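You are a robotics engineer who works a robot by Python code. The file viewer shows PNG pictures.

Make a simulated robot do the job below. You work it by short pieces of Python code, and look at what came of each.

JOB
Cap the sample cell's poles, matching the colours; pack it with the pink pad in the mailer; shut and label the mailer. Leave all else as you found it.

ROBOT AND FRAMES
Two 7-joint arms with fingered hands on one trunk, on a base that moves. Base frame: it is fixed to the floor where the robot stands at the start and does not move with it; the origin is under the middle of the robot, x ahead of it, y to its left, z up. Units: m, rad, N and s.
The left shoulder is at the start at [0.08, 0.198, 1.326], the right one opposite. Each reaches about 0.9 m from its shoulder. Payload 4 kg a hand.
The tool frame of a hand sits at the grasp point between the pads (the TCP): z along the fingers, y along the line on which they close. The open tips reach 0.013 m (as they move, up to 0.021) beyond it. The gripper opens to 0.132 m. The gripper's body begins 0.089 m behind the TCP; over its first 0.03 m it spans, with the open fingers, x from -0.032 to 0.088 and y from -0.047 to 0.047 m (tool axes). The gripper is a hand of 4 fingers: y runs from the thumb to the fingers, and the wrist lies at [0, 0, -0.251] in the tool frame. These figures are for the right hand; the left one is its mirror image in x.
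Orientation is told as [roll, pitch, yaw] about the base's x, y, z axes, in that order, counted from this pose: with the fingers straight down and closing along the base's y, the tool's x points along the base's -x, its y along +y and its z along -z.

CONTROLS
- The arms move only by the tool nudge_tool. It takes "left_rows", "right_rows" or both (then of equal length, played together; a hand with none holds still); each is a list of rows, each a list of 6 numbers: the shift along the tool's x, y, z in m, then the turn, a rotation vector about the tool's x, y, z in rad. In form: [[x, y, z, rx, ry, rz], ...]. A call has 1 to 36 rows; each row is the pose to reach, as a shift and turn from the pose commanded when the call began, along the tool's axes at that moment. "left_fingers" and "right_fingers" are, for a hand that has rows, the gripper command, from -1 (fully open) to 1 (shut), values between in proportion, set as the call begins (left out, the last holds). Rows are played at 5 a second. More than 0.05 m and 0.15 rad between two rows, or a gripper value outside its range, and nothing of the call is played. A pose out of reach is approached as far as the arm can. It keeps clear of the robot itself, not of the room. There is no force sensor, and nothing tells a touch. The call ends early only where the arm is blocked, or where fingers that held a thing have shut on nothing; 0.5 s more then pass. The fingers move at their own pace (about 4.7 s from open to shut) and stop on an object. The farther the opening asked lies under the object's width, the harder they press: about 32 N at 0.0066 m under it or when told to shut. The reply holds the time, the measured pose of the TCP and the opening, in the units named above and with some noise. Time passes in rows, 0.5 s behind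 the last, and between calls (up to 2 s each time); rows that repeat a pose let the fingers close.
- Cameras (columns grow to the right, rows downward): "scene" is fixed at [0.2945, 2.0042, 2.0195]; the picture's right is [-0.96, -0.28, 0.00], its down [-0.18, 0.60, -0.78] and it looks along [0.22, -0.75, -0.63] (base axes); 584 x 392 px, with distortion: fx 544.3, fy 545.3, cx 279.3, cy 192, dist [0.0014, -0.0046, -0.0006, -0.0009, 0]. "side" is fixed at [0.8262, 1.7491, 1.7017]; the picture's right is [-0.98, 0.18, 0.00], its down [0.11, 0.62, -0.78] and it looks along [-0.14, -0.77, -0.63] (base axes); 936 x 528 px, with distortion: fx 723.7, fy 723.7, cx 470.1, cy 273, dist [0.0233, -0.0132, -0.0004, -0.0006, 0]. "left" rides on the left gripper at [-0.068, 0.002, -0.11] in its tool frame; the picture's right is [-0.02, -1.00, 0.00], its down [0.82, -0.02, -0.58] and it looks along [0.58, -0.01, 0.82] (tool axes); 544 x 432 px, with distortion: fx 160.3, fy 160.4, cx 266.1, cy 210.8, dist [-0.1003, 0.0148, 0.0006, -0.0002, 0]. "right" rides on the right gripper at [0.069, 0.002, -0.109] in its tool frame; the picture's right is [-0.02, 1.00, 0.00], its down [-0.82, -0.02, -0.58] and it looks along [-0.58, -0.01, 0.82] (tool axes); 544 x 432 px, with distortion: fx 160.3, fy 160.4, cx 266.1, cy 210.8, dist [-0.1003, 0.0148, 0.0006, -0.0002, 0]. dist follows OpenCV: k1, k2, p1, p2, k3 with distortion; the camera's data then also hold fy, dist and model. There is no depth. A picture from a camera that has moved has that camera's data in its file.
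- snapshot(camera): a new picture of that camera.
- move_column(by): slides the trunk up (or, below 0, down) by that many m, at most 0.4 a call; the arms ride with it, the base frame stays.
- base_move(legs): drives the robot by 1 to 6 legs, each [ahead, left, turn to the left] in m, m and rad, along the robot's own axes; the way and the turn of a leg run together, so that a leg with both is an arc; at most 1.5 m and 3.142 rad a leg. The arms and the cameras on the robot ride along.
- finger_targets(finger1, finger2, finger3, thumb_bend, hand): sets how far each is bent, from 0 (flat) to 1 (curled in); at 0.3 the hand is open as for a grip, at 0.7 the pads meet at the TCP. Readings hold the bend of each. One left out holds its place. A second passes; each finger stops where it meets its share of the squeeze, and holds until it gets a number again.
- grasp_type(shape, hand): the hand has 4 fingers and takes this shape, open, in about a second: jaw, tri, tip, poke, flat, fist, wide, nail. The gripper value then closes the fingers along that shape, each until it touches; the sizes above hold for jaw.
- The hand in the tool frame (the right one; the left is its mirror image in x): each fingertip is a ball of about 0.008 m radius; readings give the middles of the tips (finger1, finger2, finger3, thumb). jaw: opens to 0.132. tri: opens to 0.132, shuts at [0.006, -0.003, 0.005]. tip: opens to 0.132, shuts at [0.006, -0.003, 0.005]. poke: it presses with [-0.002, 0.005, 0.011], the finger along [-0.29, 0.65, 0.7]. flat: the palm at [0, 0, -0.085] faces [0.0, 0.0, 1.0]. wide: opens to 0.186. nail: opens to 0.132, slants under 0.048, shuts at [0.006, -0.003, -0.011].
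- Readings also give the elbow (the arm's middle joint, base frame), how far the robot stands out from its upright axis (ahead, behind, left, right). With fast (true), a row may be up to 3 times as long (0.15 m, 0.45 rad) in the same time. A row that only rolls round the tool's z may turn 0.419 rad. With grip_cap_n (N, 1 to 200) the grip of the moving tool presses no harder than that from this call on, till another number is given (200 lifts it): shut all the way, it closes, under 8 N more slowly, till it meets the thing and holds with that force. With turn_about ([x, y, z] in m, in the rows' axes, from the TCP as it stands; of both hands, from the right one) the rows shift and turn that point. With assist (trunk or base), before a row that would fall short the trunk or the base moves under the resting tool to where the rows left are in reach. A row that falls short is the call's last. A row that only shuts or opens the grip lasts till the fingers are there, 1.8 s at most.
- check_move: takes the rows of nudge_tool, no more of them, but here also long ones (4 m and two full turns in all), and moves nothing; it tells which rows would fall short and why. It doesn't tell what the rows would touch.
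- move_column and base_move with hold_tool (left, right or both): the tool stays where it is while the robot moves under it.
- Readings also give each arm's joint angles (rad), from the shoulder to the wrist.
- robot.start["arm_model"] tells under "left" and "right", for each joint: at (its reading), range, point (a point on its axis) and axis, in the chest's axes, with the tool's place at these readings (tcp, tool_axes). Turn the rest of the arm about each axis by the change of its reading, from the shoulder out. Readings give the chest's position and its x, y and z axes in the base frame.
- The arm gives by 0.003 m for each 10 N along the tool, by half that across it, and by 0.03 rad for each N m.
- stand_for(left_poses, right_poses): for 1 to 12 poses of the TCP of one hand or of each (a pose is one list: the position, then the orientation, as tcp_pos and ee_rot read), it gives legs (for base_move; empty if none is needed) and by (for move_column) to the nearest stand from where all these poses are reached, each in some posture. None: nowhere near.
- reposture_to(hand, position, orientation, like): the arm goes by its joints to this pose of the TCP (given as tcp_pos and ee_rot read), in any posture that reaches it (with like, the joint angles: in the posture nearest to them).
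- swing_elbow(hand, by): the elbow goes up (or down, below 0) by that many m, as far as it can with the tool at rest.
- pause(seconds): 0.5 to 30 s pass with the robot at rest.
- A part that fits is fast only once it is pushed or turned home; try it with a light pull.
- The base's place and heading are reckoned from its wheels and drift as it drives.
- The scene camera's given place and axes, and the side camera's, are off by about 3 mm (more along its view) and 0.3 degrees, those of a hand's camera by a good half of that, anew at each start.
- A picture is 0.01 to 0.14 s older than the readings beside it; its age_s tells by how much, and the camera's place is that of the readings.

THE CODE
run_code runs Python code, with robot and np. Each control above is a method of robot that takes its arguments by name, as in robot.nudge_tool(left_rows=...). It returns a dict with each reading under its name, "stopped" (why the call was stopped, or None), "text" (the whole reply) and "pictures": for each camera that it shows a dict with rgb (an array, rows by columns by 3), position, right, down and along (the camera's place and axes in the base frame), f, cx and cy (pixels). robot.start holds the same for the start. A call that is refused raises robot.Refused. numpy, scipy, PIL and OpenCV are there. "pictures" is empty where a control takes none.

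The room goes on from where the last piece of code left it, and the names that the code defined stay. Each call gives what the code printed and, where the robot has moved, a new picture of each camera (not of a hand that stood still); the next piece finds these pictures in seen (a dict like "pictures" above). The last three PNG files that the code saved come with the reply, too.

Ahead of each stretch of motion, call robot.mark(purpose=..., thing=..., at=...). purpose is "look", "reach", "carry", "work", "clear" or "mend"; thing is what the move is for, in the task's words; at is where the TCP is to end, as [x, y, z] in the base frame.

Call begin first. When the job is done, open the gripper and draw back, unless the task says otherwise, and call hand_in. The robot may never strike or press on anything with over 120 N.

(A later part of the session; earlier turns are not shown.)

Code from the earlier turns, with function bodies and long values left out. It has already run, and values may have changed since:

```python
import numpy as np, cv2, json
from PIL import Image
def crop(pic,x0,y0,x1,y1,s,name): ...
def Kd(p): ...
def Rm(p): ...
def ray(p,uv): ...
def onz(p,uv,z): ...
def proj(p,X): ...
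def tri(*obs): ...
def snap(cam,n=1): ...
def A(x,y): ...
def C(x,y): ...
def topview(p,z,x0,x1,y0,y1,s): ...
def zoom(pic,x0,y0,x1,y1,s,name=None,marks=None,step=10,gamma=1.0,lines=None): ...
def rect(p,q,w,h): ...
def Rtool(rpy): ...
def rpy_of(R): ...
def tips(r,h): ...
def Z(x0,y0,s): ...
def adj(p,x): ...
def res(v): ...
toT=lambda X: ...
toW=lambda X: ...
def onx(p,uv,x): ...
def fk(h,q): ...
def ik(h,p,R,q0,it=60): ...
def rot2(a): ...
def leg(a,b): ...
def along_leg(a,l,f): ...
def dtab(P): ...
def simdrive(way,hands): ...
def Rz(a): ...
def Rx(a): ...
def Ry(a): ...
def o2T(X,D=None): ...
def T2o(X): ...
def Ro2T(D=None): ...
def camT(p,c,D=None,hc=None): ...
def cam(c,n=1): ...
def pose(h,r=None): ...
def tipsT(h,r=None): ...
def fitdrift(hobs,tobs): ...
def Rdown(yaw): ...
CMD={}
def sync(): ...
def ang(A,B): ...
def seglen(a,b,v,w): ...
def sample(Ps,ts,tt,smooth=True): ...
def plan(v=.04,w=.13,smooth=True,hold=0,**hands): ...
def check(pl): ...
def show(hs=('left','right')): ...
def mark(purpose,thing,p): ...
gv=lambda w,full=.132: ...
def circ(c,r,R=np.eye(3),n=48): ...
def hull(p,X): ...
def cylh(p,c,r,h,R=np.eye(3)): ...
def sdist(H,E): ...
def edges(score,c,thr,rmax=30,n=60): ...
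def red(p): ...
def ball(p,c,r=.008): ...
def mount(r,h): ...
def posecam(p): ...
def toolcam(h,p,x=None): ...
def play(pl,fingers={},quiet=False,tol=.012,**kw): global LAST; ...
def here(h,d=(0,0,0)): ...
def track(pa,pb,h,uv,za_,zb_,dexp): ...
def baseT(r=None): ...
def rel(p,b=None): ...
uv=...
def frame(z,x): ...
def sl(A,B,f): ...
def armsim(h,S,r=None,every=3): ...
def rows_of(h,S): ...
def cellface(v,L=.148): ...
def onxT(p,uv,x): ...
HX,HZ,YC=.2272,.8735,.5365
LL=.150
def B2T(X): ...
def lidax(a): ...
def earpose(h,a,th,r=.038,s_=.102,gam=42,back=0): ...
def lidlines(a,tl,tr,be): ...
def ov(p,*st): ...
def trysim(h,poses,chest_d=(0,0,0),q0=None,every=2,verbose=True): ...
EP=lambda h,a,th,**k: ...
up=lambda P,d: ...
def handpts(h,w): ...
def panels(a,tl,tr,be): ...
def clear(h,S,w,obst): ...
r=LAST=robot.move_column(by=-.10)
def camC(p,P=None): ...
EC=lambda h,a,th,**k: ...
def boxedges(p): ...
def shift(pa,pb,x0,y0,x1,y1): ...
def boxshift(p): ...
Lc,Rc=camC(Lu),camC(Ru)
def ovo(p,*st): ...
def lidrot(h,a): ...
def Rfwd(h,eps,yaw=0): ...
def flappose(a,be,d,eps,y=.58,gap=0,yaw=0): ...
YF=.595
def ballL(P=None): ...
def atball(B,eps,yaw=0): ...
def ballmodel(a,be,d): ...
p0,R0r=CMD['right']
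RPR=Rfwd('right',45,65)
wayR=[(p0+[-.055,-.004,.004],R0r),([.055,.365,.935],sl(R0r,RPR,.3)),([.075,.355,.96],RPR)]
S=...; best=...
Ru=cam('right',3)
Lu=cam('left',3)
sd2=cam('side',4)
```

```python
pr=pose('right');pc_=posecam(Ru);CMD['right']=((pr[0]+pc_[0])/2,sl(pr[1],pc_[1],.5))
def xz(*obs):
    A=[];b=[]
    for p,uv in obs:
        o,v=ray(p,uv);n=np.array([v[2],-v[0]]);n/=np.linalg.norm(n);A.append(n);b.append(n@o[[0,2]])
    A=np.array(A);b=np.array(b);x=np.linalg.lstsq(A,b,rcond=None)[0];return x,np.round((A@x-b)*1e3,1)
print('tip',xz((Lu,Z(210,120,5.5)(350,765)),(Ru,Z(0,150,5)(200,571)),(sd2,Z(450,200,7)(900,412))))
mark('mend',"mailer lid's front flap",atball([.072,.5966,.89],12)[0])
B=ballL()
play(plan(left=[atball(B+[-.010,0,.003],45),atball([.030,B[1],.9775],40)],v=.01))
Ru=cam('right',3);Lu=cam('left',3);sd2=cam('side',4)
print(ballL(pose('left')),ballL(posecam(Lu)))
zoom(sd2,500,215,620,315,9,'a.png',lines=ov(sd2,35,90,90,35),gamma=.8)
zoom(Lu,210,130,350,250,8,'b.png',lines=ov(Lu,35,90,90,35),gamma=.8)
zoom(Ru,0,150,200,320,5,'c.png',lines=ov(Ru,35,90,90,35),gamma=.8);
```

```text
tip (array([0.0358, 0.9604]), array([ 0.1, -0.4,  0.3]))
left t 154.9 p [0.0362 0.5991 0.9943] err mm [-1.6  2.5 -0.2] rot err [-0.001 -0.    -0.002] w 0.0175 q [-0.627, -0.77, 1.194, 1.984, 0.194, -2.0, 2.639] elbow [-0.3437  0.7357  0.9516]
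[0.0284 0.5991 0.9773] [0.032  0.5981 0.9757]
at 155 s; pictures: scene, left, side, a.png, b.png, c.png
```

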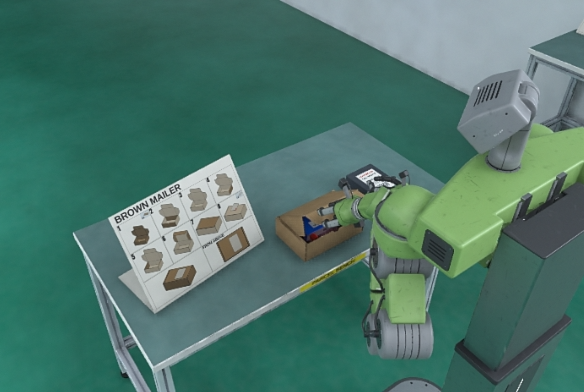

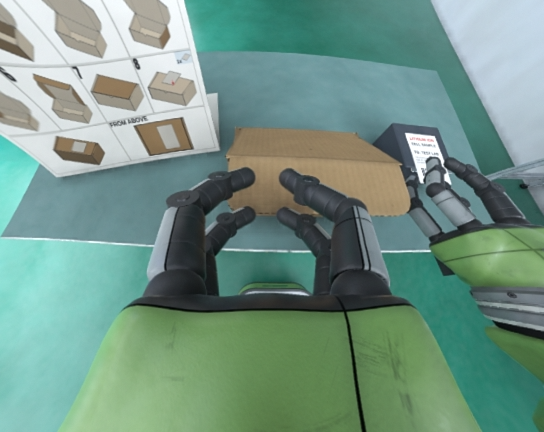

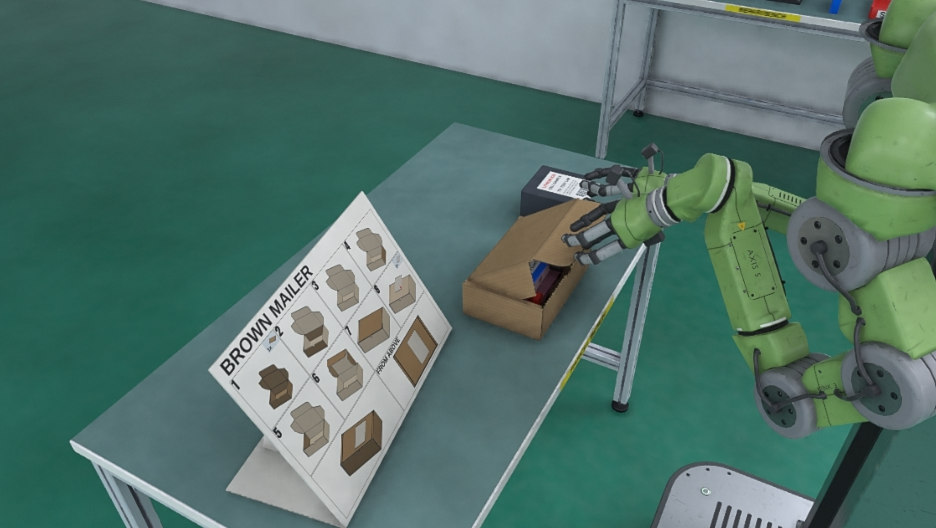

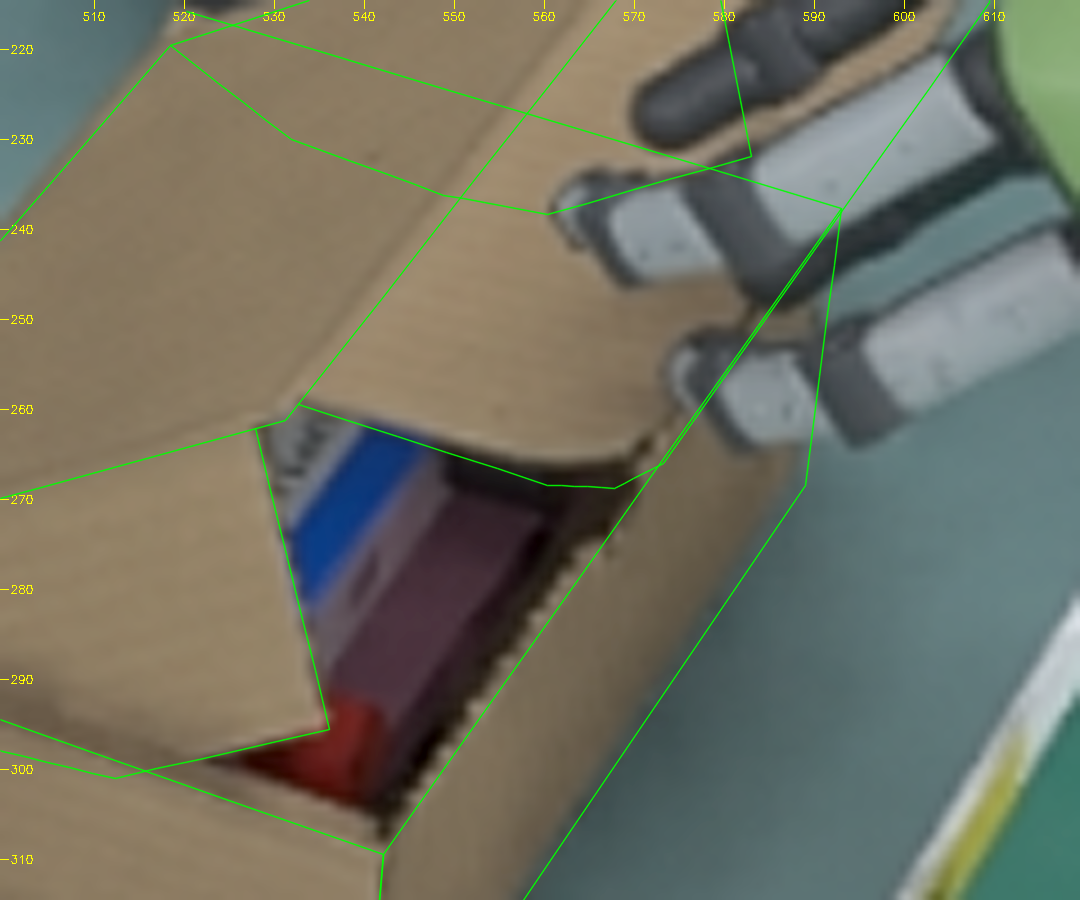

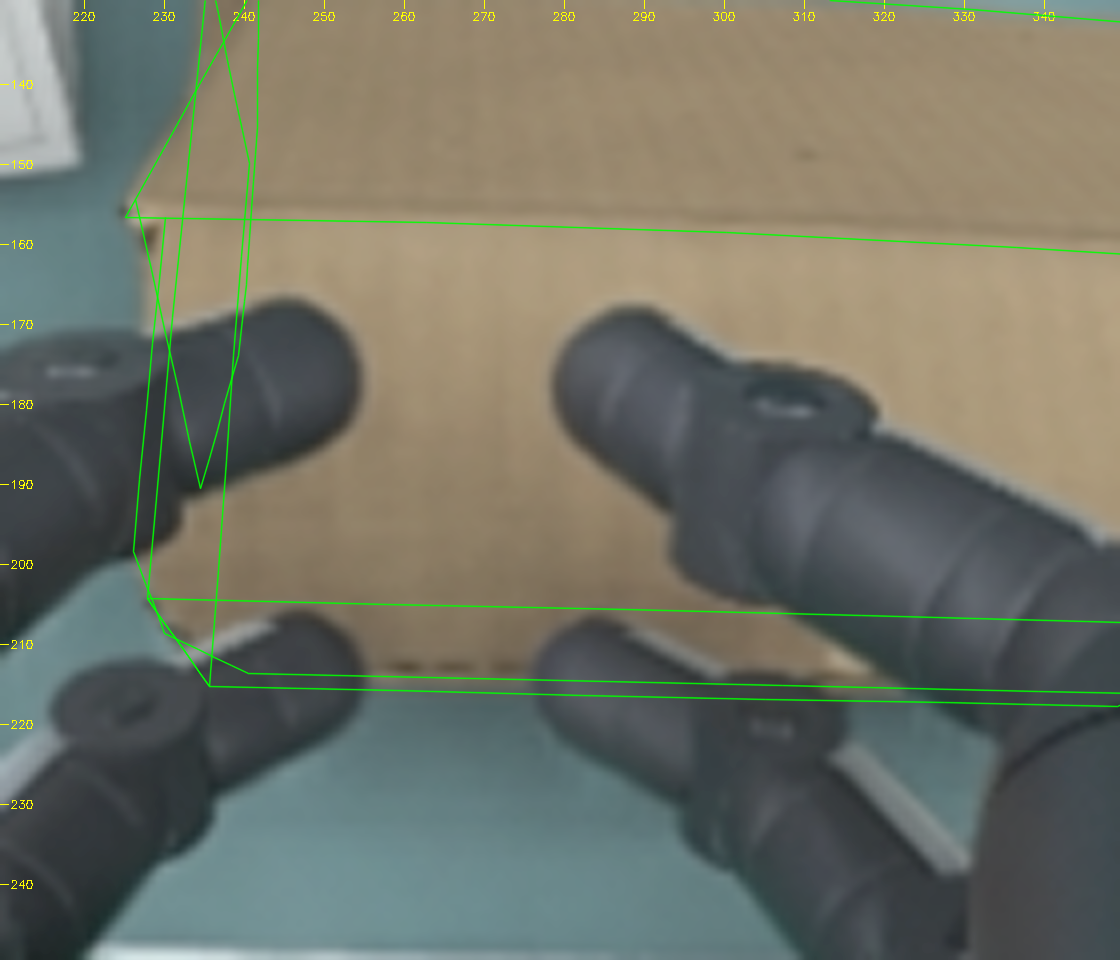

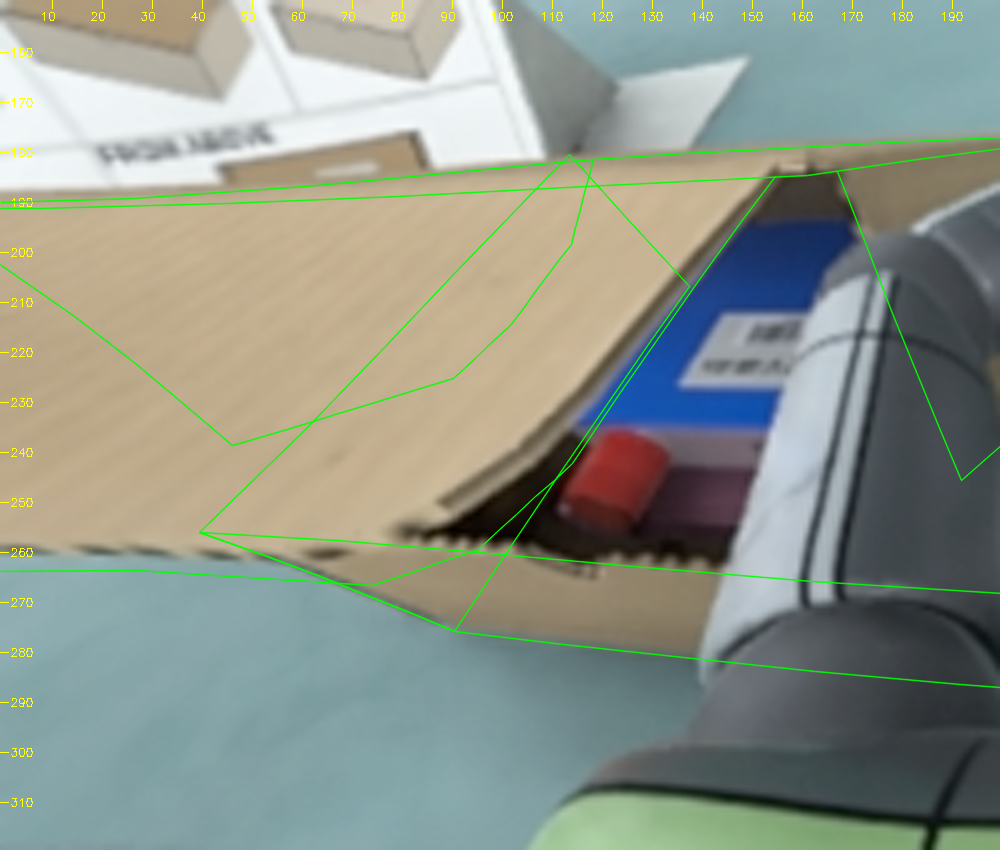

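```python
Lu0,Ru0=Lu,Ru
r=LAST=robot.base_move(legs=[[-.07,0,0]],hold_tool='both');print(r['stopped'],baseT(),r['text'][-80:]);show()
Ru=cam('right',3);Lu=cam('left',3);sd3=cam('side',4)
print(ballL(pose('left')),ballL(posecam(Lu)),posecam(Ru)[0])
Image.fromarray(np.hstack([zoom(p,210,120,340,250,5,gamma=.8) for p in(Lu0,Lu)])).save('a.png')
Image.fromarray(np.hstack([zoom(p,520,170,640,290,5.5,gamma=.8) for p in(sd2,sd3)])).save('b.png')
```

```text
None [-0.4774  0.5272  0.0011] : [[0.7438, -0.6684, -0.0005], [0.6684, 0.7438, 0.0001], [0.0003, -0.0005, 1.0]]
left t 157.2 p [0.0363 0.5996 0.9942] err mm [-1.5  3.  -0.3] rot err [-0.001  0.003 -0.001] w 0.0179 q [-0.476, -0.56, 1.208, 1.742, 0.264, -1.923, 2.513] elbow [-0.3635  0.7095  0.9591]
right t 157.2 p [0.1047 0.3526 0.9372] err mm [0.1 0.7 0.5] rot err [-0.001  0.001 -0.   ] w 0.0174 q [-0.03, -0.915, 1.25, 1.464, 0.206, -0.548, 1.684] elbow [-0.4437  0.3292  0.9635]
[0.0285 0.5996 0.9772] [0.0322 0.6    0.9768] [0.1048 0.3538 0.9365]
at 157 s; pictures: scene, side, a.png, b.png
```

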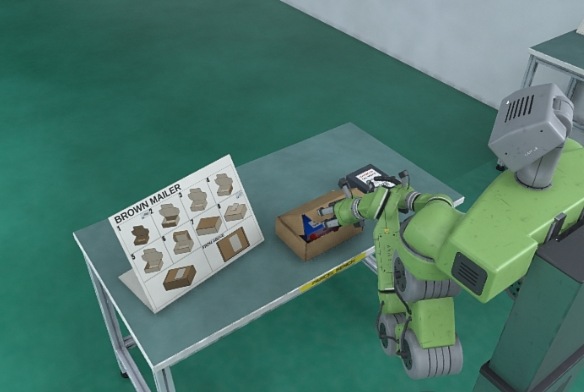

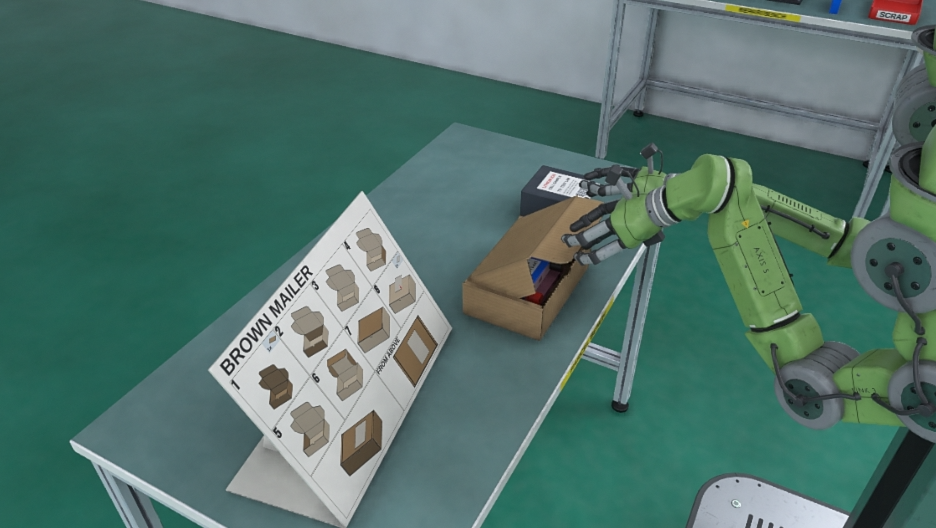

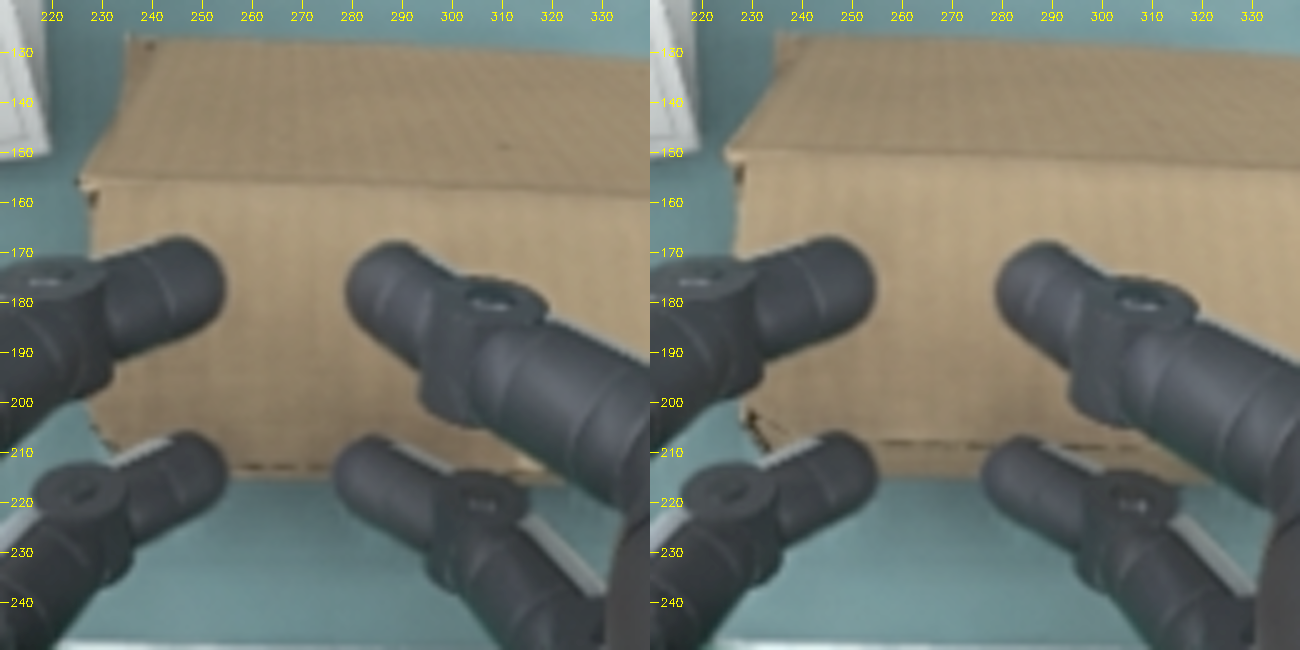

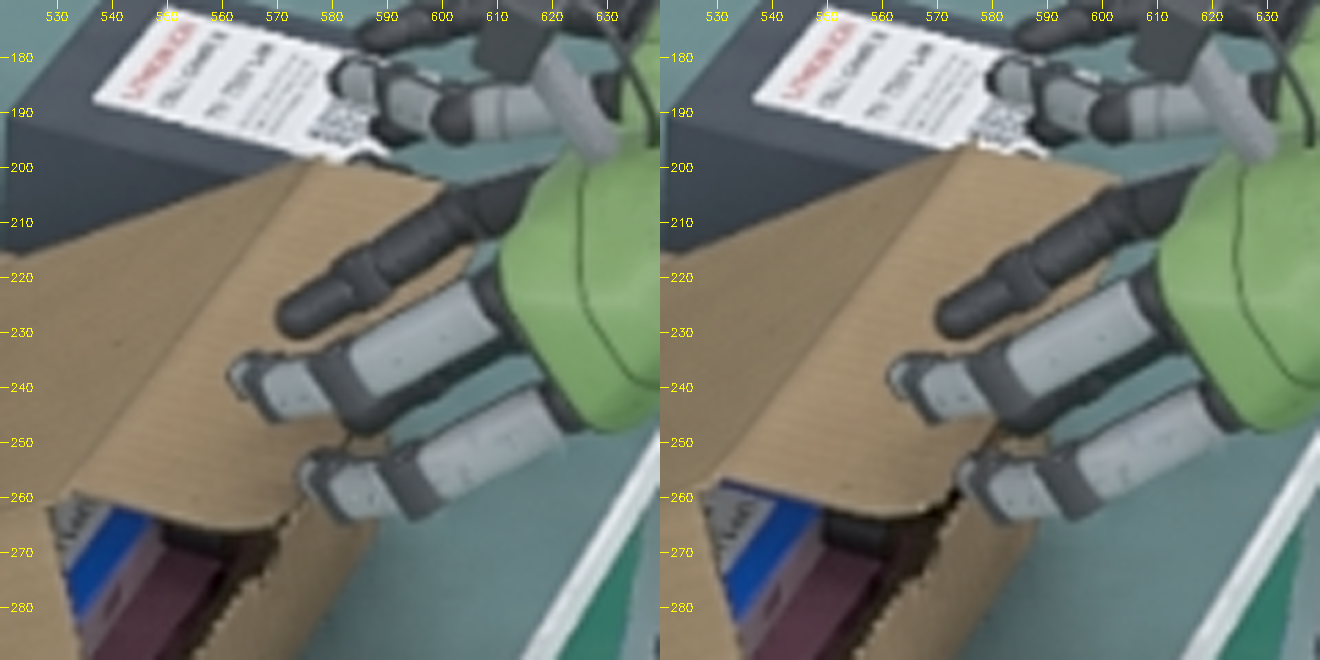

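```python
YB=ballL()[1]
def edgeball(a,dpsi,eps,pre=.0015,n0=38):
    C=np.array([.2235-.15*np.cos(np.radians(a)),YB,.874+.15*np.sin(np.radians(a))])
    v=Ry(-np.radians(dpsi))@np.array([-.068,0,.006]);n=np.radians(n0-(40-eps))
    return C+v+(.008-pre)*np.array([-np.cos(n),0,np.sin(n)])
print(ballL(),edgeball(37.8,0,40),edgeball(36.5,52,25))
S=[atball(edgeball(37.8-1.3*t,52*t,40-15*t),40-15*t) for t in np.linspace(0,1,12)]
if 'every row' in check({'left':S})['text']:
    mark('work',"mailer lid's front flap",S[-1][0]);play({'left':S})
Ru=cam('right',3);Lu=cam('left',3);sd2=cam('side',4);boxshift(sd2)
print(ballL(pose('left')),ballL(posecam(Lu)))
zoom(sd2,450,190,630,350,6,'a.png',lines=ov(sd2,36.5,90,90,85),gamma=.8)
zoom(Lu,210,110,440,260,5,'b.png',lines=ov(Lu,36.5,90,90,85),gamma=.8)
zoom(Ru,0,150,240,320,5,'c.png',lines=ov(Ru,36.5,90,90,85),gamma=.8);
```

```text
[0.03   0.5966 0.9775] [0.0319 0.5966 0.9759] [0.0503 0.5966 0.9159]
check 12 every row is in reach
left fingertips at the last pose, as now bent (base frame): [[0.526, 0.875, 0.948], [0.515, 0.885, 0.916], [0.492, 0.859, 0.916], [0.504, 0.849, 0.948]]
left t 160.0 p [0.0518 0.5975 0.9348] err mm [-1.6  1.   0.5] rot err [-0.004  0.005 -0.   ] w 0.0171 q [-0.513, -0.625, 0.855, 1.864, -0.173, -1.276, 2.433] elbow [-0.4175  0.7399  0.922 ]
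BL 1.0 [0.7655 0.5936] [-2.   0.8  0. ]
FL 0.998 [0.8984 0.3166] [-1.7 -0.   0. ]
FR 0.736 [  3.7812 -18.1628] [ 15.8 -61.5   0. ]
[0.0486 0.5975 0.9164] [0.0503 0.5984 0.9161]
at 160 s; pictures: scene, left, side, a.png, b.png, c.png
```

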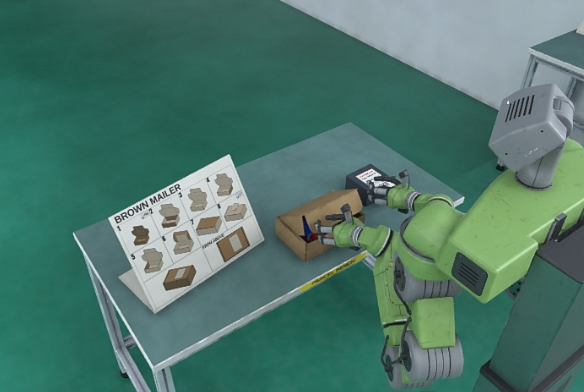

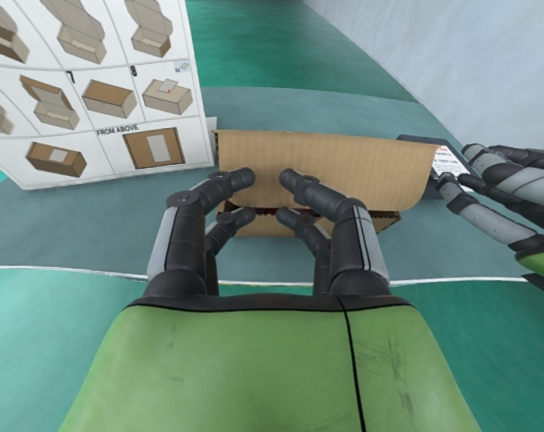

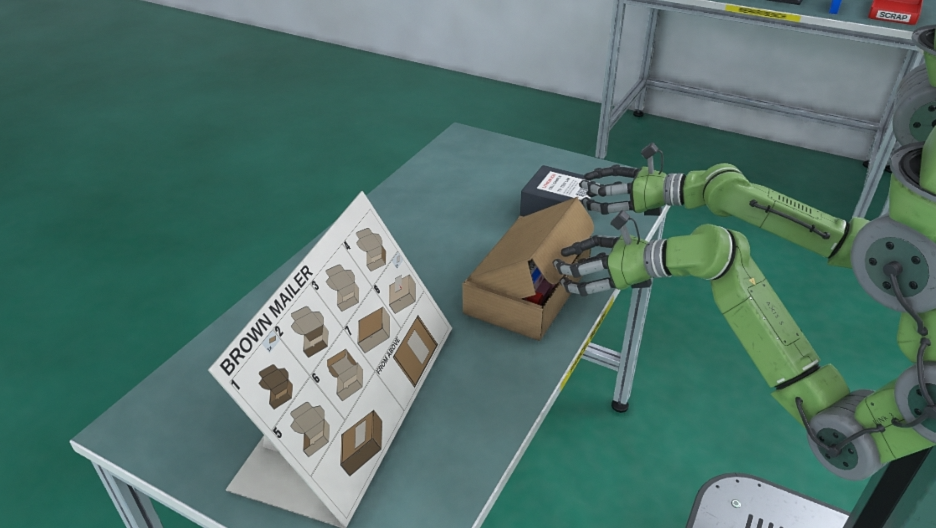

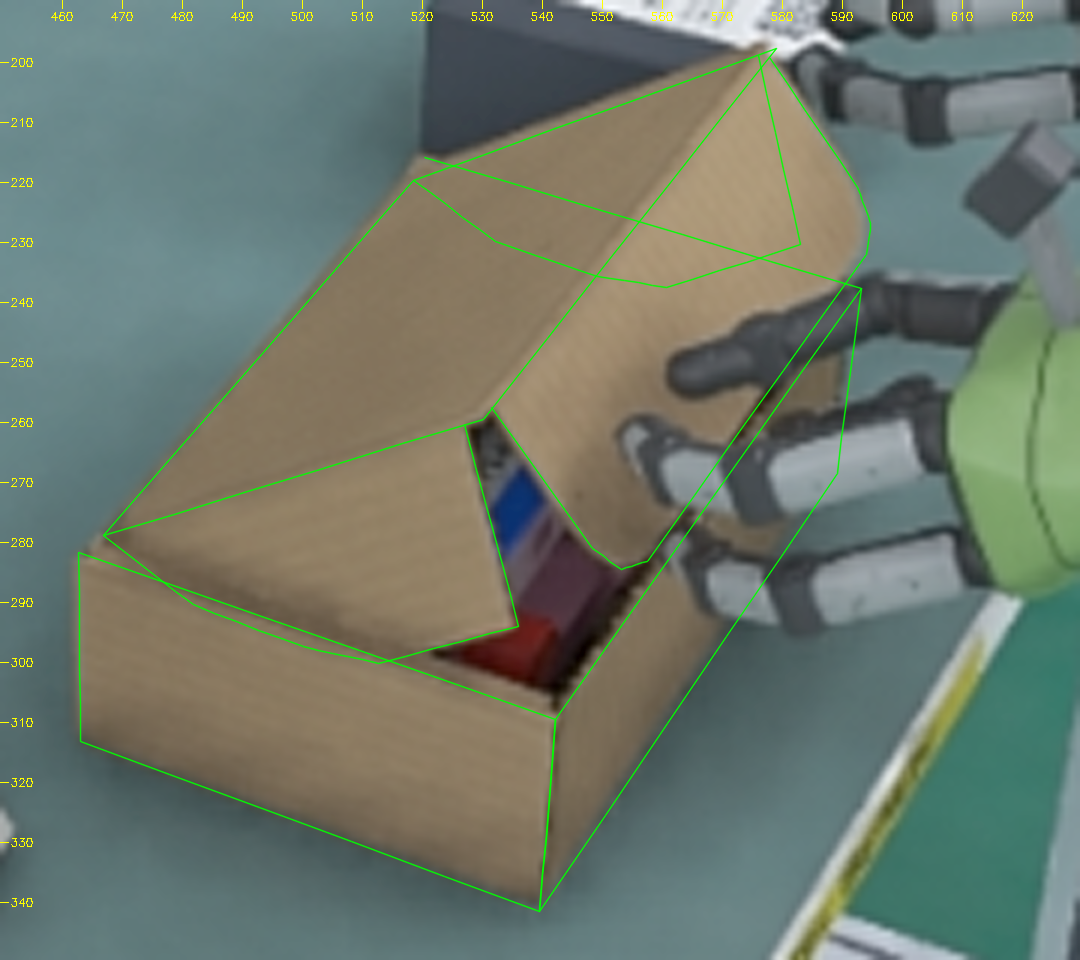

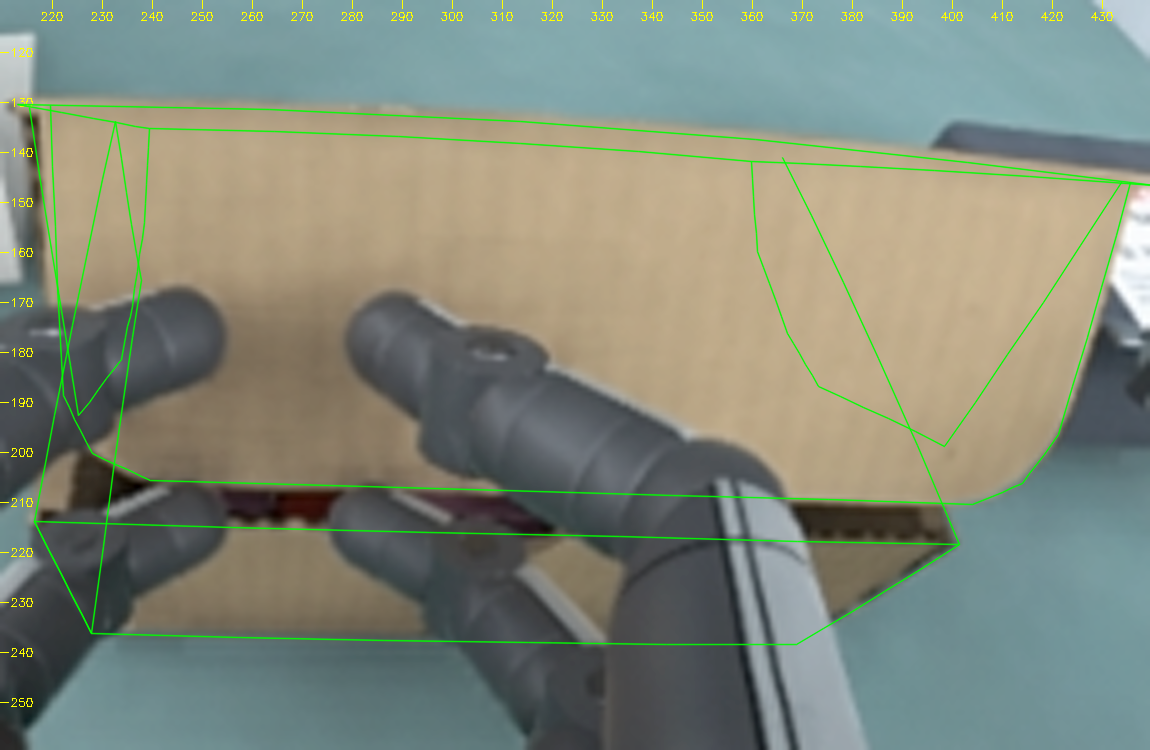

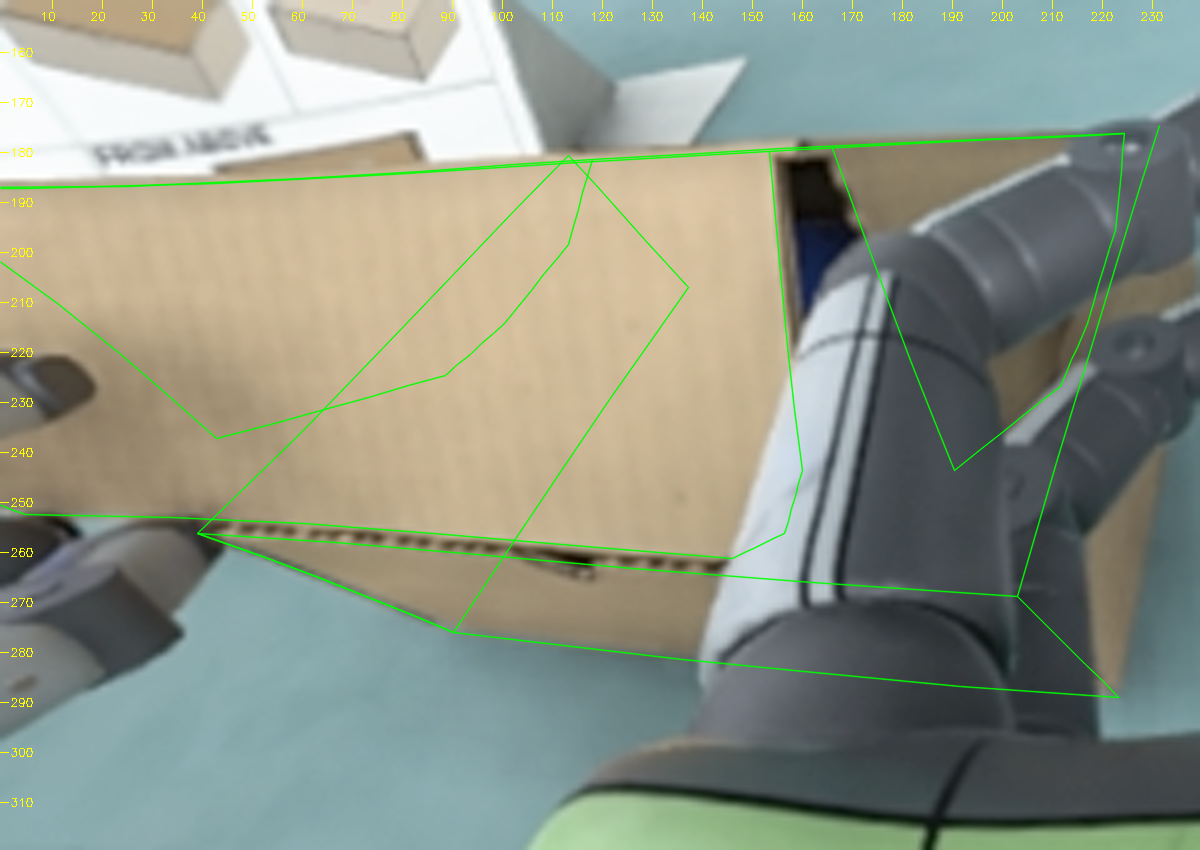

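```python
def lidpress(h,a,s_,y,R,gap=0):
    u,n=lidax(a);sg=1 if h=='right' else -1
    P=B2T(np.array([HX,y,HZ])+u*s_);low=np.array([[-sg*.018,.0162,.005],[-sg*.018,-.0162,.005]])@R.T
    k=np.argmax(low@n);return P-n*(.003+.008+gap)-low[k],R
RP_=Rfwd('right',52,30)
B0=ballL();B1=np.array([.0705,YB,.8925])
def bl(t): return atball(B0+(B1-B0)*t+np.array([-.7,0,-.7])*.0015*np.sin(np.pi*t),25-12*t)
wr=[([.125,.375,.995],sl(CMD['right'][1],RP_,.55)),([.125,.44,1.0],RP_),lidpress('right',33,.135,.48,RP_,gap=.006)]
SR=plan(right=wr,v=[.03,.025,.012])['right'];n=len(SR);SL=[bl(t) for t in np.minimum(1,np.linspace(0,1.25,n+1)[1:])]
print(clear('right',SR,.017,np.vstack(panels(36.5,90,90,85))),clear('right',SR,.017,np.vstack(panels(33,90,90,104))))
SR2=[lidpress('right',a,.135,.48,RP_) for a in np.linspace(33,17,10)];SL2=[atball(B1+[0,0,-.001*t],13-13*t) for t in np.minimum(1,np.linspace(.15,1.3,10))]
c=check({'left':SL+SL2,'right':SR+SR2});trysim('left',SL+SL2,every=5);trysim('right',SR+SR2,every=5)
```

```text
[38 35 32 29 16 15 15 11  7  3] [38 35 36 33 24 23 23 19 15 10]
check 20 every row is in reach
left fingertips at the last pose, as now bent (base frame): [[0.53, 0.871, 0.927], [0.53, 0.871, 0.891], [0.507, 0.846, 0.891], [0.508, 0.845, 0.927]]
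right fingertips at the last pose, as now bent (base frame): [[0.484, 0.715, 0.946], [0.456, 0.72, 0.924], [0.463, 0.752, 0.924], [0.491, 0.746, 0.946]]
left 0 [-0.52 -0.61  0.83  1.85 -0.22 -1.22  2.44] 0.0 [-0.42  0.74  0.92]
left 5 [-0.52 -0.59  0.7   1.83 -0.46 -0.97  2.52] 0.0 [-0.43  0.75  0.91]
left 10 [-0.53 -0.56  0.62  1.82 -0.63 -0.84  2.61] 0.0 [-0.44  0.75  0.9 ]
left 15 [-0.54 -0.51  0.46  1.82 -0.99 -0.69  2.87] 0.0 [-0.45  0.75  0.9 ]
left 19 [-0.54 -0.42  0.29  1.9  -1.09 -0.67  2.95] 0.0 [-0.45  0.76  0.89]
right 0 [ 0.02 -0.89  1.38  1.43  0.43 -0.82  1.59] 0.0 [-0.42  0.33  0.97]
right 5 [-0.07 -0.34  1.62  0.92  0.86 -1.88  1.82] 0.0 [-0.29  0.34  1.04]
right 10 [-0.16 -0.25  1.54  0.84  0.79 -1.82  1.84] 0.0001 [-0.27  0.35  1.04]
right 15 [-0.17 -0.33  1.54  0.9   0.78 -1.79  1.82] 0.0 [-0.29  0.35  1.03]
right 19 [-0.17 -0.38  1.52  0.94  0.76 -1.75  1.8 ] 0.0 [-0.3   0.35  1.02]
at 160 s; pictures: scene, side
```

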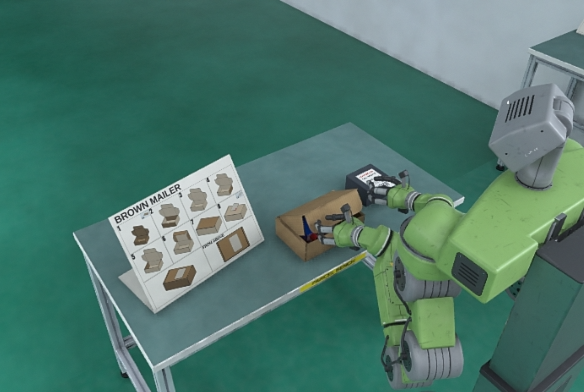

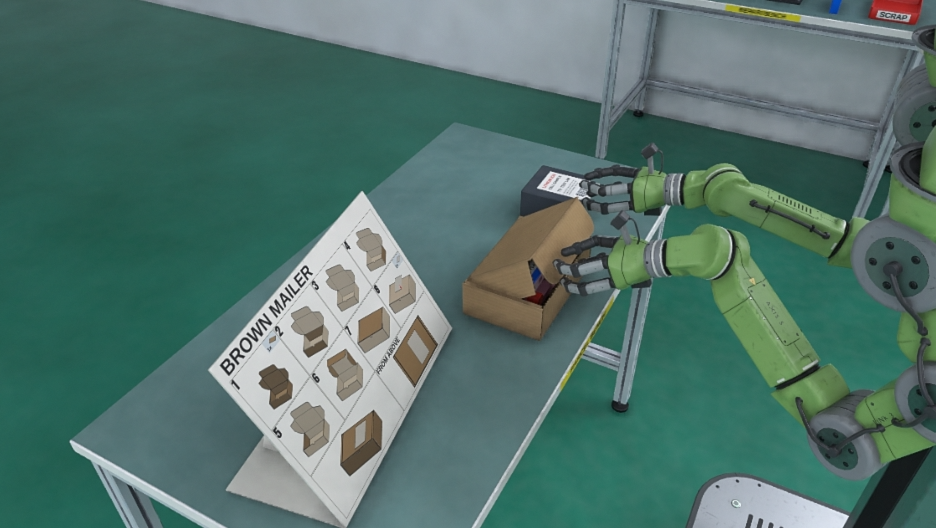

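```python
mark('work',"mailer lid's front flap",SL[-1][0]);play({'left':SL,'right':SR})
Ru=cam('right',3);Lu=cam('left',3);sd2=cam('side',4);boxshift(sd2)
print(ballL(pose('left')),ballL(posecam(Lu)))
Image.fromarray(np.hstack([zoom(sd2,505,245,575,335,9,gamma=.7),zoom(sd2,505,245,575,335,9,lines=ov(sd2,33,90,90,104),gamma=.7)])).save('a.png')
zoom(Lu,190,90,440,260,5,'b.png',lines=ov(Lu,33,90,90,104),gamma=.8)
zoom(Ru,100,60,400,300,4,'c.png',lines=ov(Ru,33,90,90,104),gamma=.8,step=20);
```

```text
left t 162.4 p [0.0685 0.5989 0.9125] err mm [-1.2  2.3  1.3] rot err [ 0.002  0.003 -0.004] w 0.018 q [-0.517, -0.616, 0.71, 1.794, -0.559, -0.867, 2.557] elbow [-0.4386  0.7488  0.9117]
right t 162.4 p [0.138  0.4748 0.9758] err mm [-0.   1.8 -0.5] rot err [-0.005  0.003  0.001] w 0.0174 q [-0.164, -0.157, 1.403, 0.963, 0.843, -1.927, 1.904] elbow [-0.2598  0.3571  1.0207]
BL 1.0 [0.7318 0.5498] [-1.9  0.7  0. ]
FL 0.998 [0.7881 0.297 ] [-1.5  0.   0. ]
FR 0.754 [ 0.8809 -3.1849] [  2.3 -10.7   0. ]
[0.0693 0.599  0.8938] [0.071  0.5981 0.894 ]
at 162 s; pictures: scene, right, left, side, a.png, b.png, c.png
```

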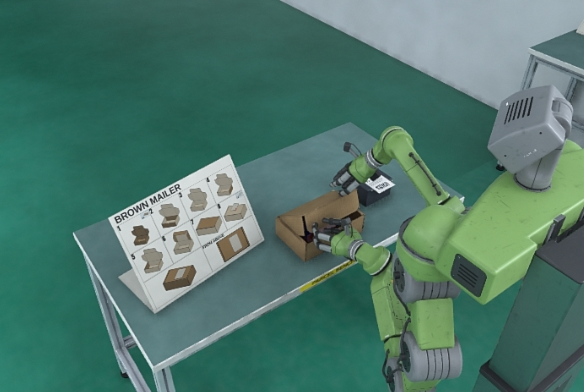

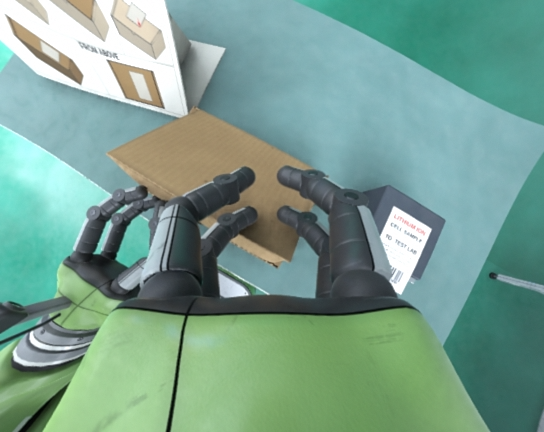

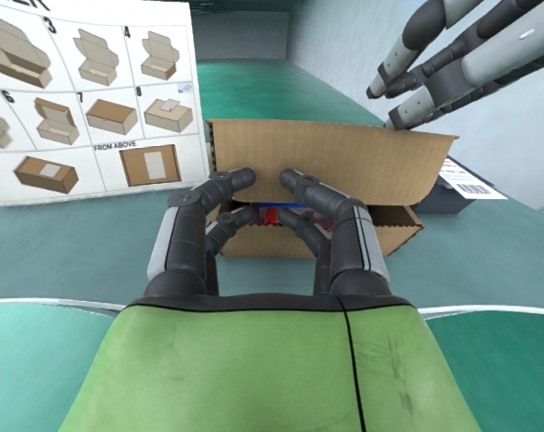

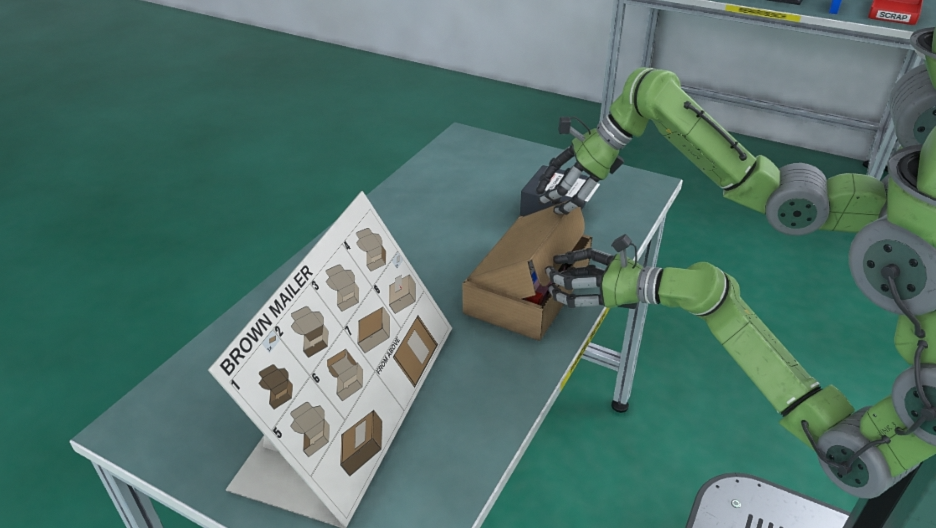

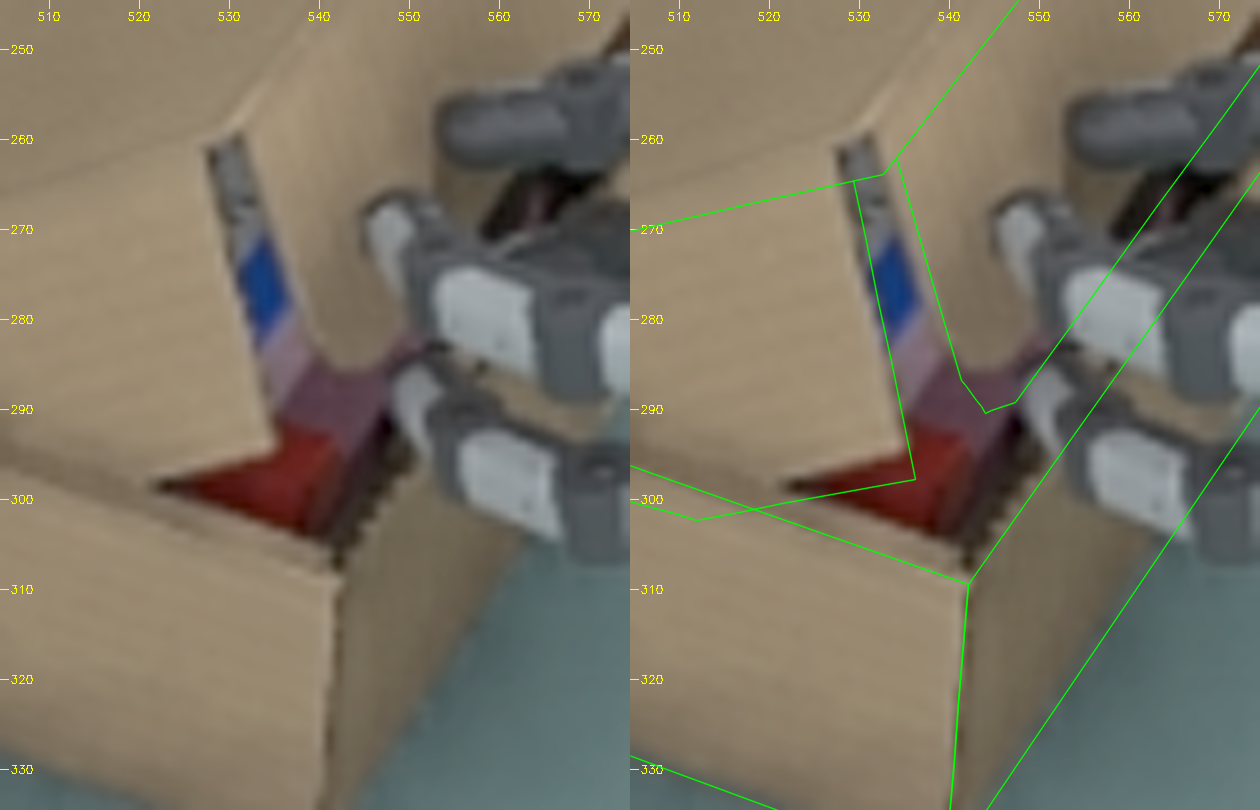

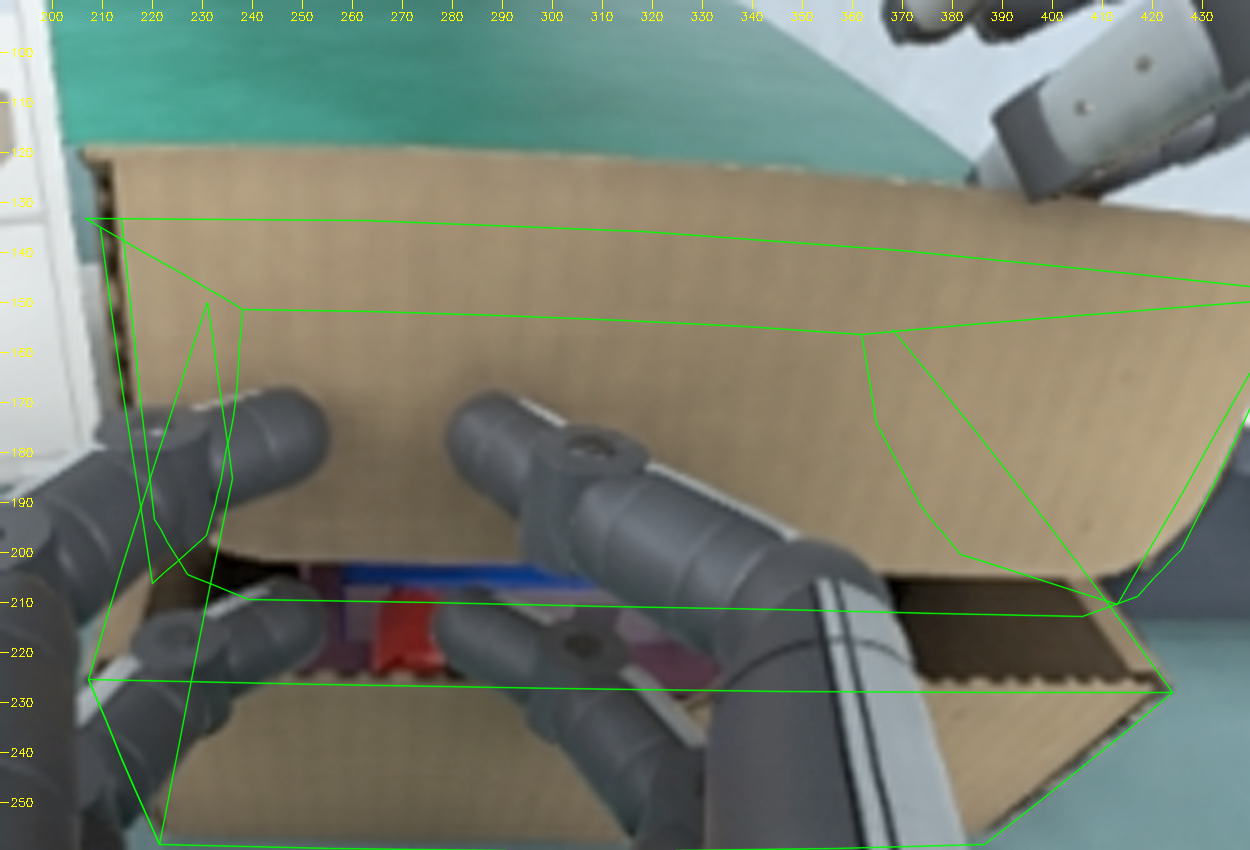

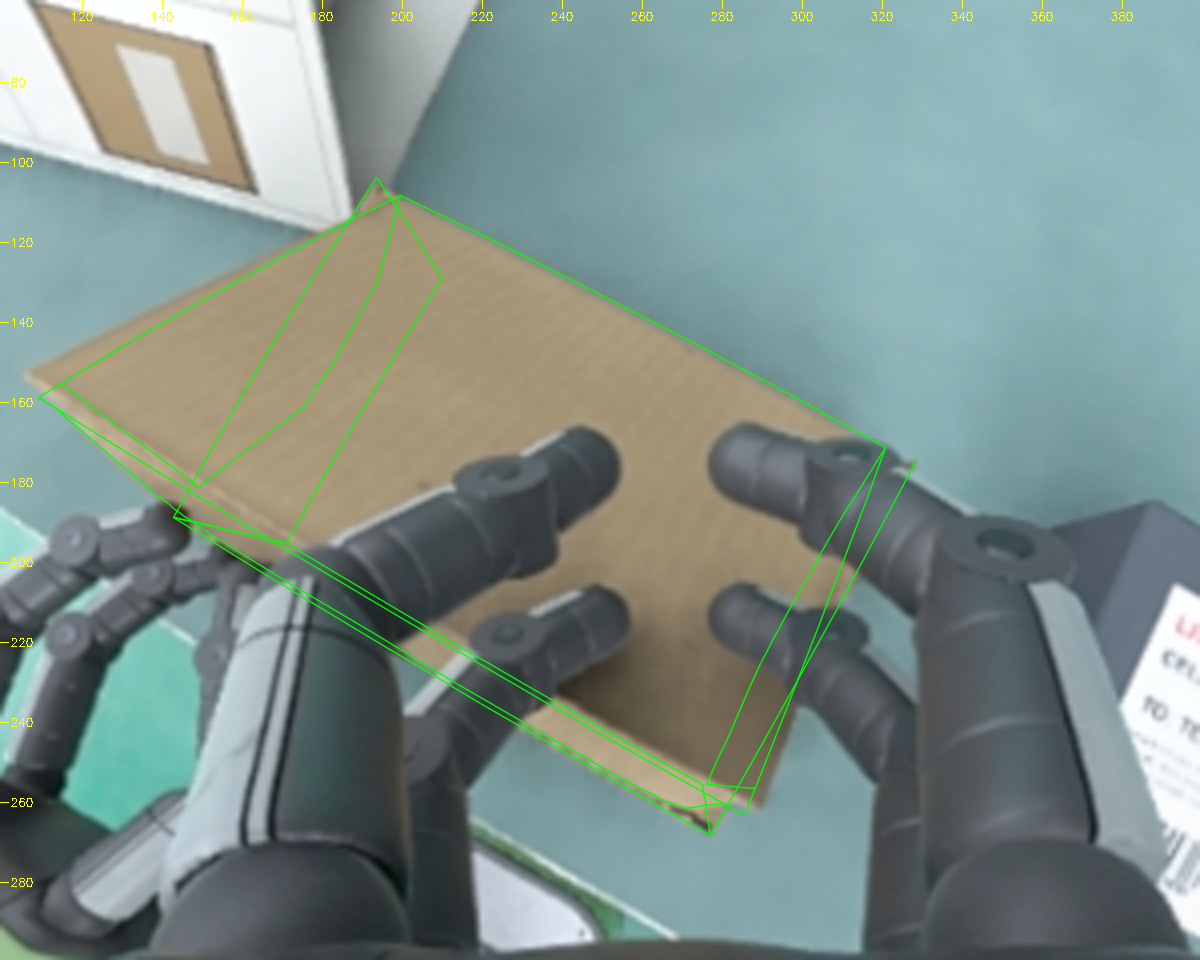

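```python
import inspect
show()
```

```text
left t 162.4 p [0.0685 0.5989 0.9125] err mm [-1.2  2.3  1.3] rot err [ 0.002  0.003 -0.004] w 0.018 q [-0.517, -0.616, 0.71, 1.794, -0.559, -0.867, 2.557] elbow [-0.4386  0.7488  0.9117]
right t 162.4 p [0.138  0.4748 0.9758] err mm [-0.   1.8 -0.5] rot err [-0.005  0.003  0.001] w 0.0174 q [-0.164, -0.157, 1.403, 0.963, 0.843, -1.927, 1.904] elbow [-0.2598  0.3571  1.0207]
at 162 s; pictures: none, as the robot has not moved
```

```python
S=cam('side',4);C_=cam('scene',4);L=snap('left',3);Rr=snap('right',3)
Lc=camC(L);Rc=camC(Rr)
uv=proj(S,np.array([[.1,.6,.92]]))[0];print(uv)
a=zoom(S,uv[0]-70,uv[1]-60,uv[0]+70,uv[1]+60,7,'a.png')
b=zoom(Lc,0,0,544,432,2,'b.png',step=50)
c=zoom(Rc,0,0,544,432,2,'c.png',step=50)
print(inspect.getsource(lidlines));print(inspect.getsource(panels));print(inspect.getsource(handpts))
```

```text
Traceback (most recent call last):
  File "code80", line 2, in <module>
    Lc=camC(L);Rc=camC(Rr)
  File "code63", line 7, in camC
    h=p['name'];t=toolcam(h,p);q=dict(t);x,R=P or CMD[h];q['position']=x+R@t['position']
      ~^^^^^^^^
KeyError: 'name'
at 162 s; pictures: none, as the robot has not moved
```

```python
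S=cam('side',4);C_=cam('scene',4);L=cam('left',3);Rr=cam('right',3)
Lc=camC(L);Rc=camC(Rr)
uv=proj(S,np.array([[.1,.6,.92]]))[0];print(uv)
a=zoom(S,uv[0]-70,uv[1]-60,uv[0]+70,uv[1]+60,7,'a.png')
b=zoom(Lc,0,0,544,432,2,'b.png',step=50)
c=zoom(Rc,0,0,544,432,2,'c.png',step=50)
```

```text
[541.9217 265.6743]
at 162 s; pictures: a.png, b.png, c.png
```

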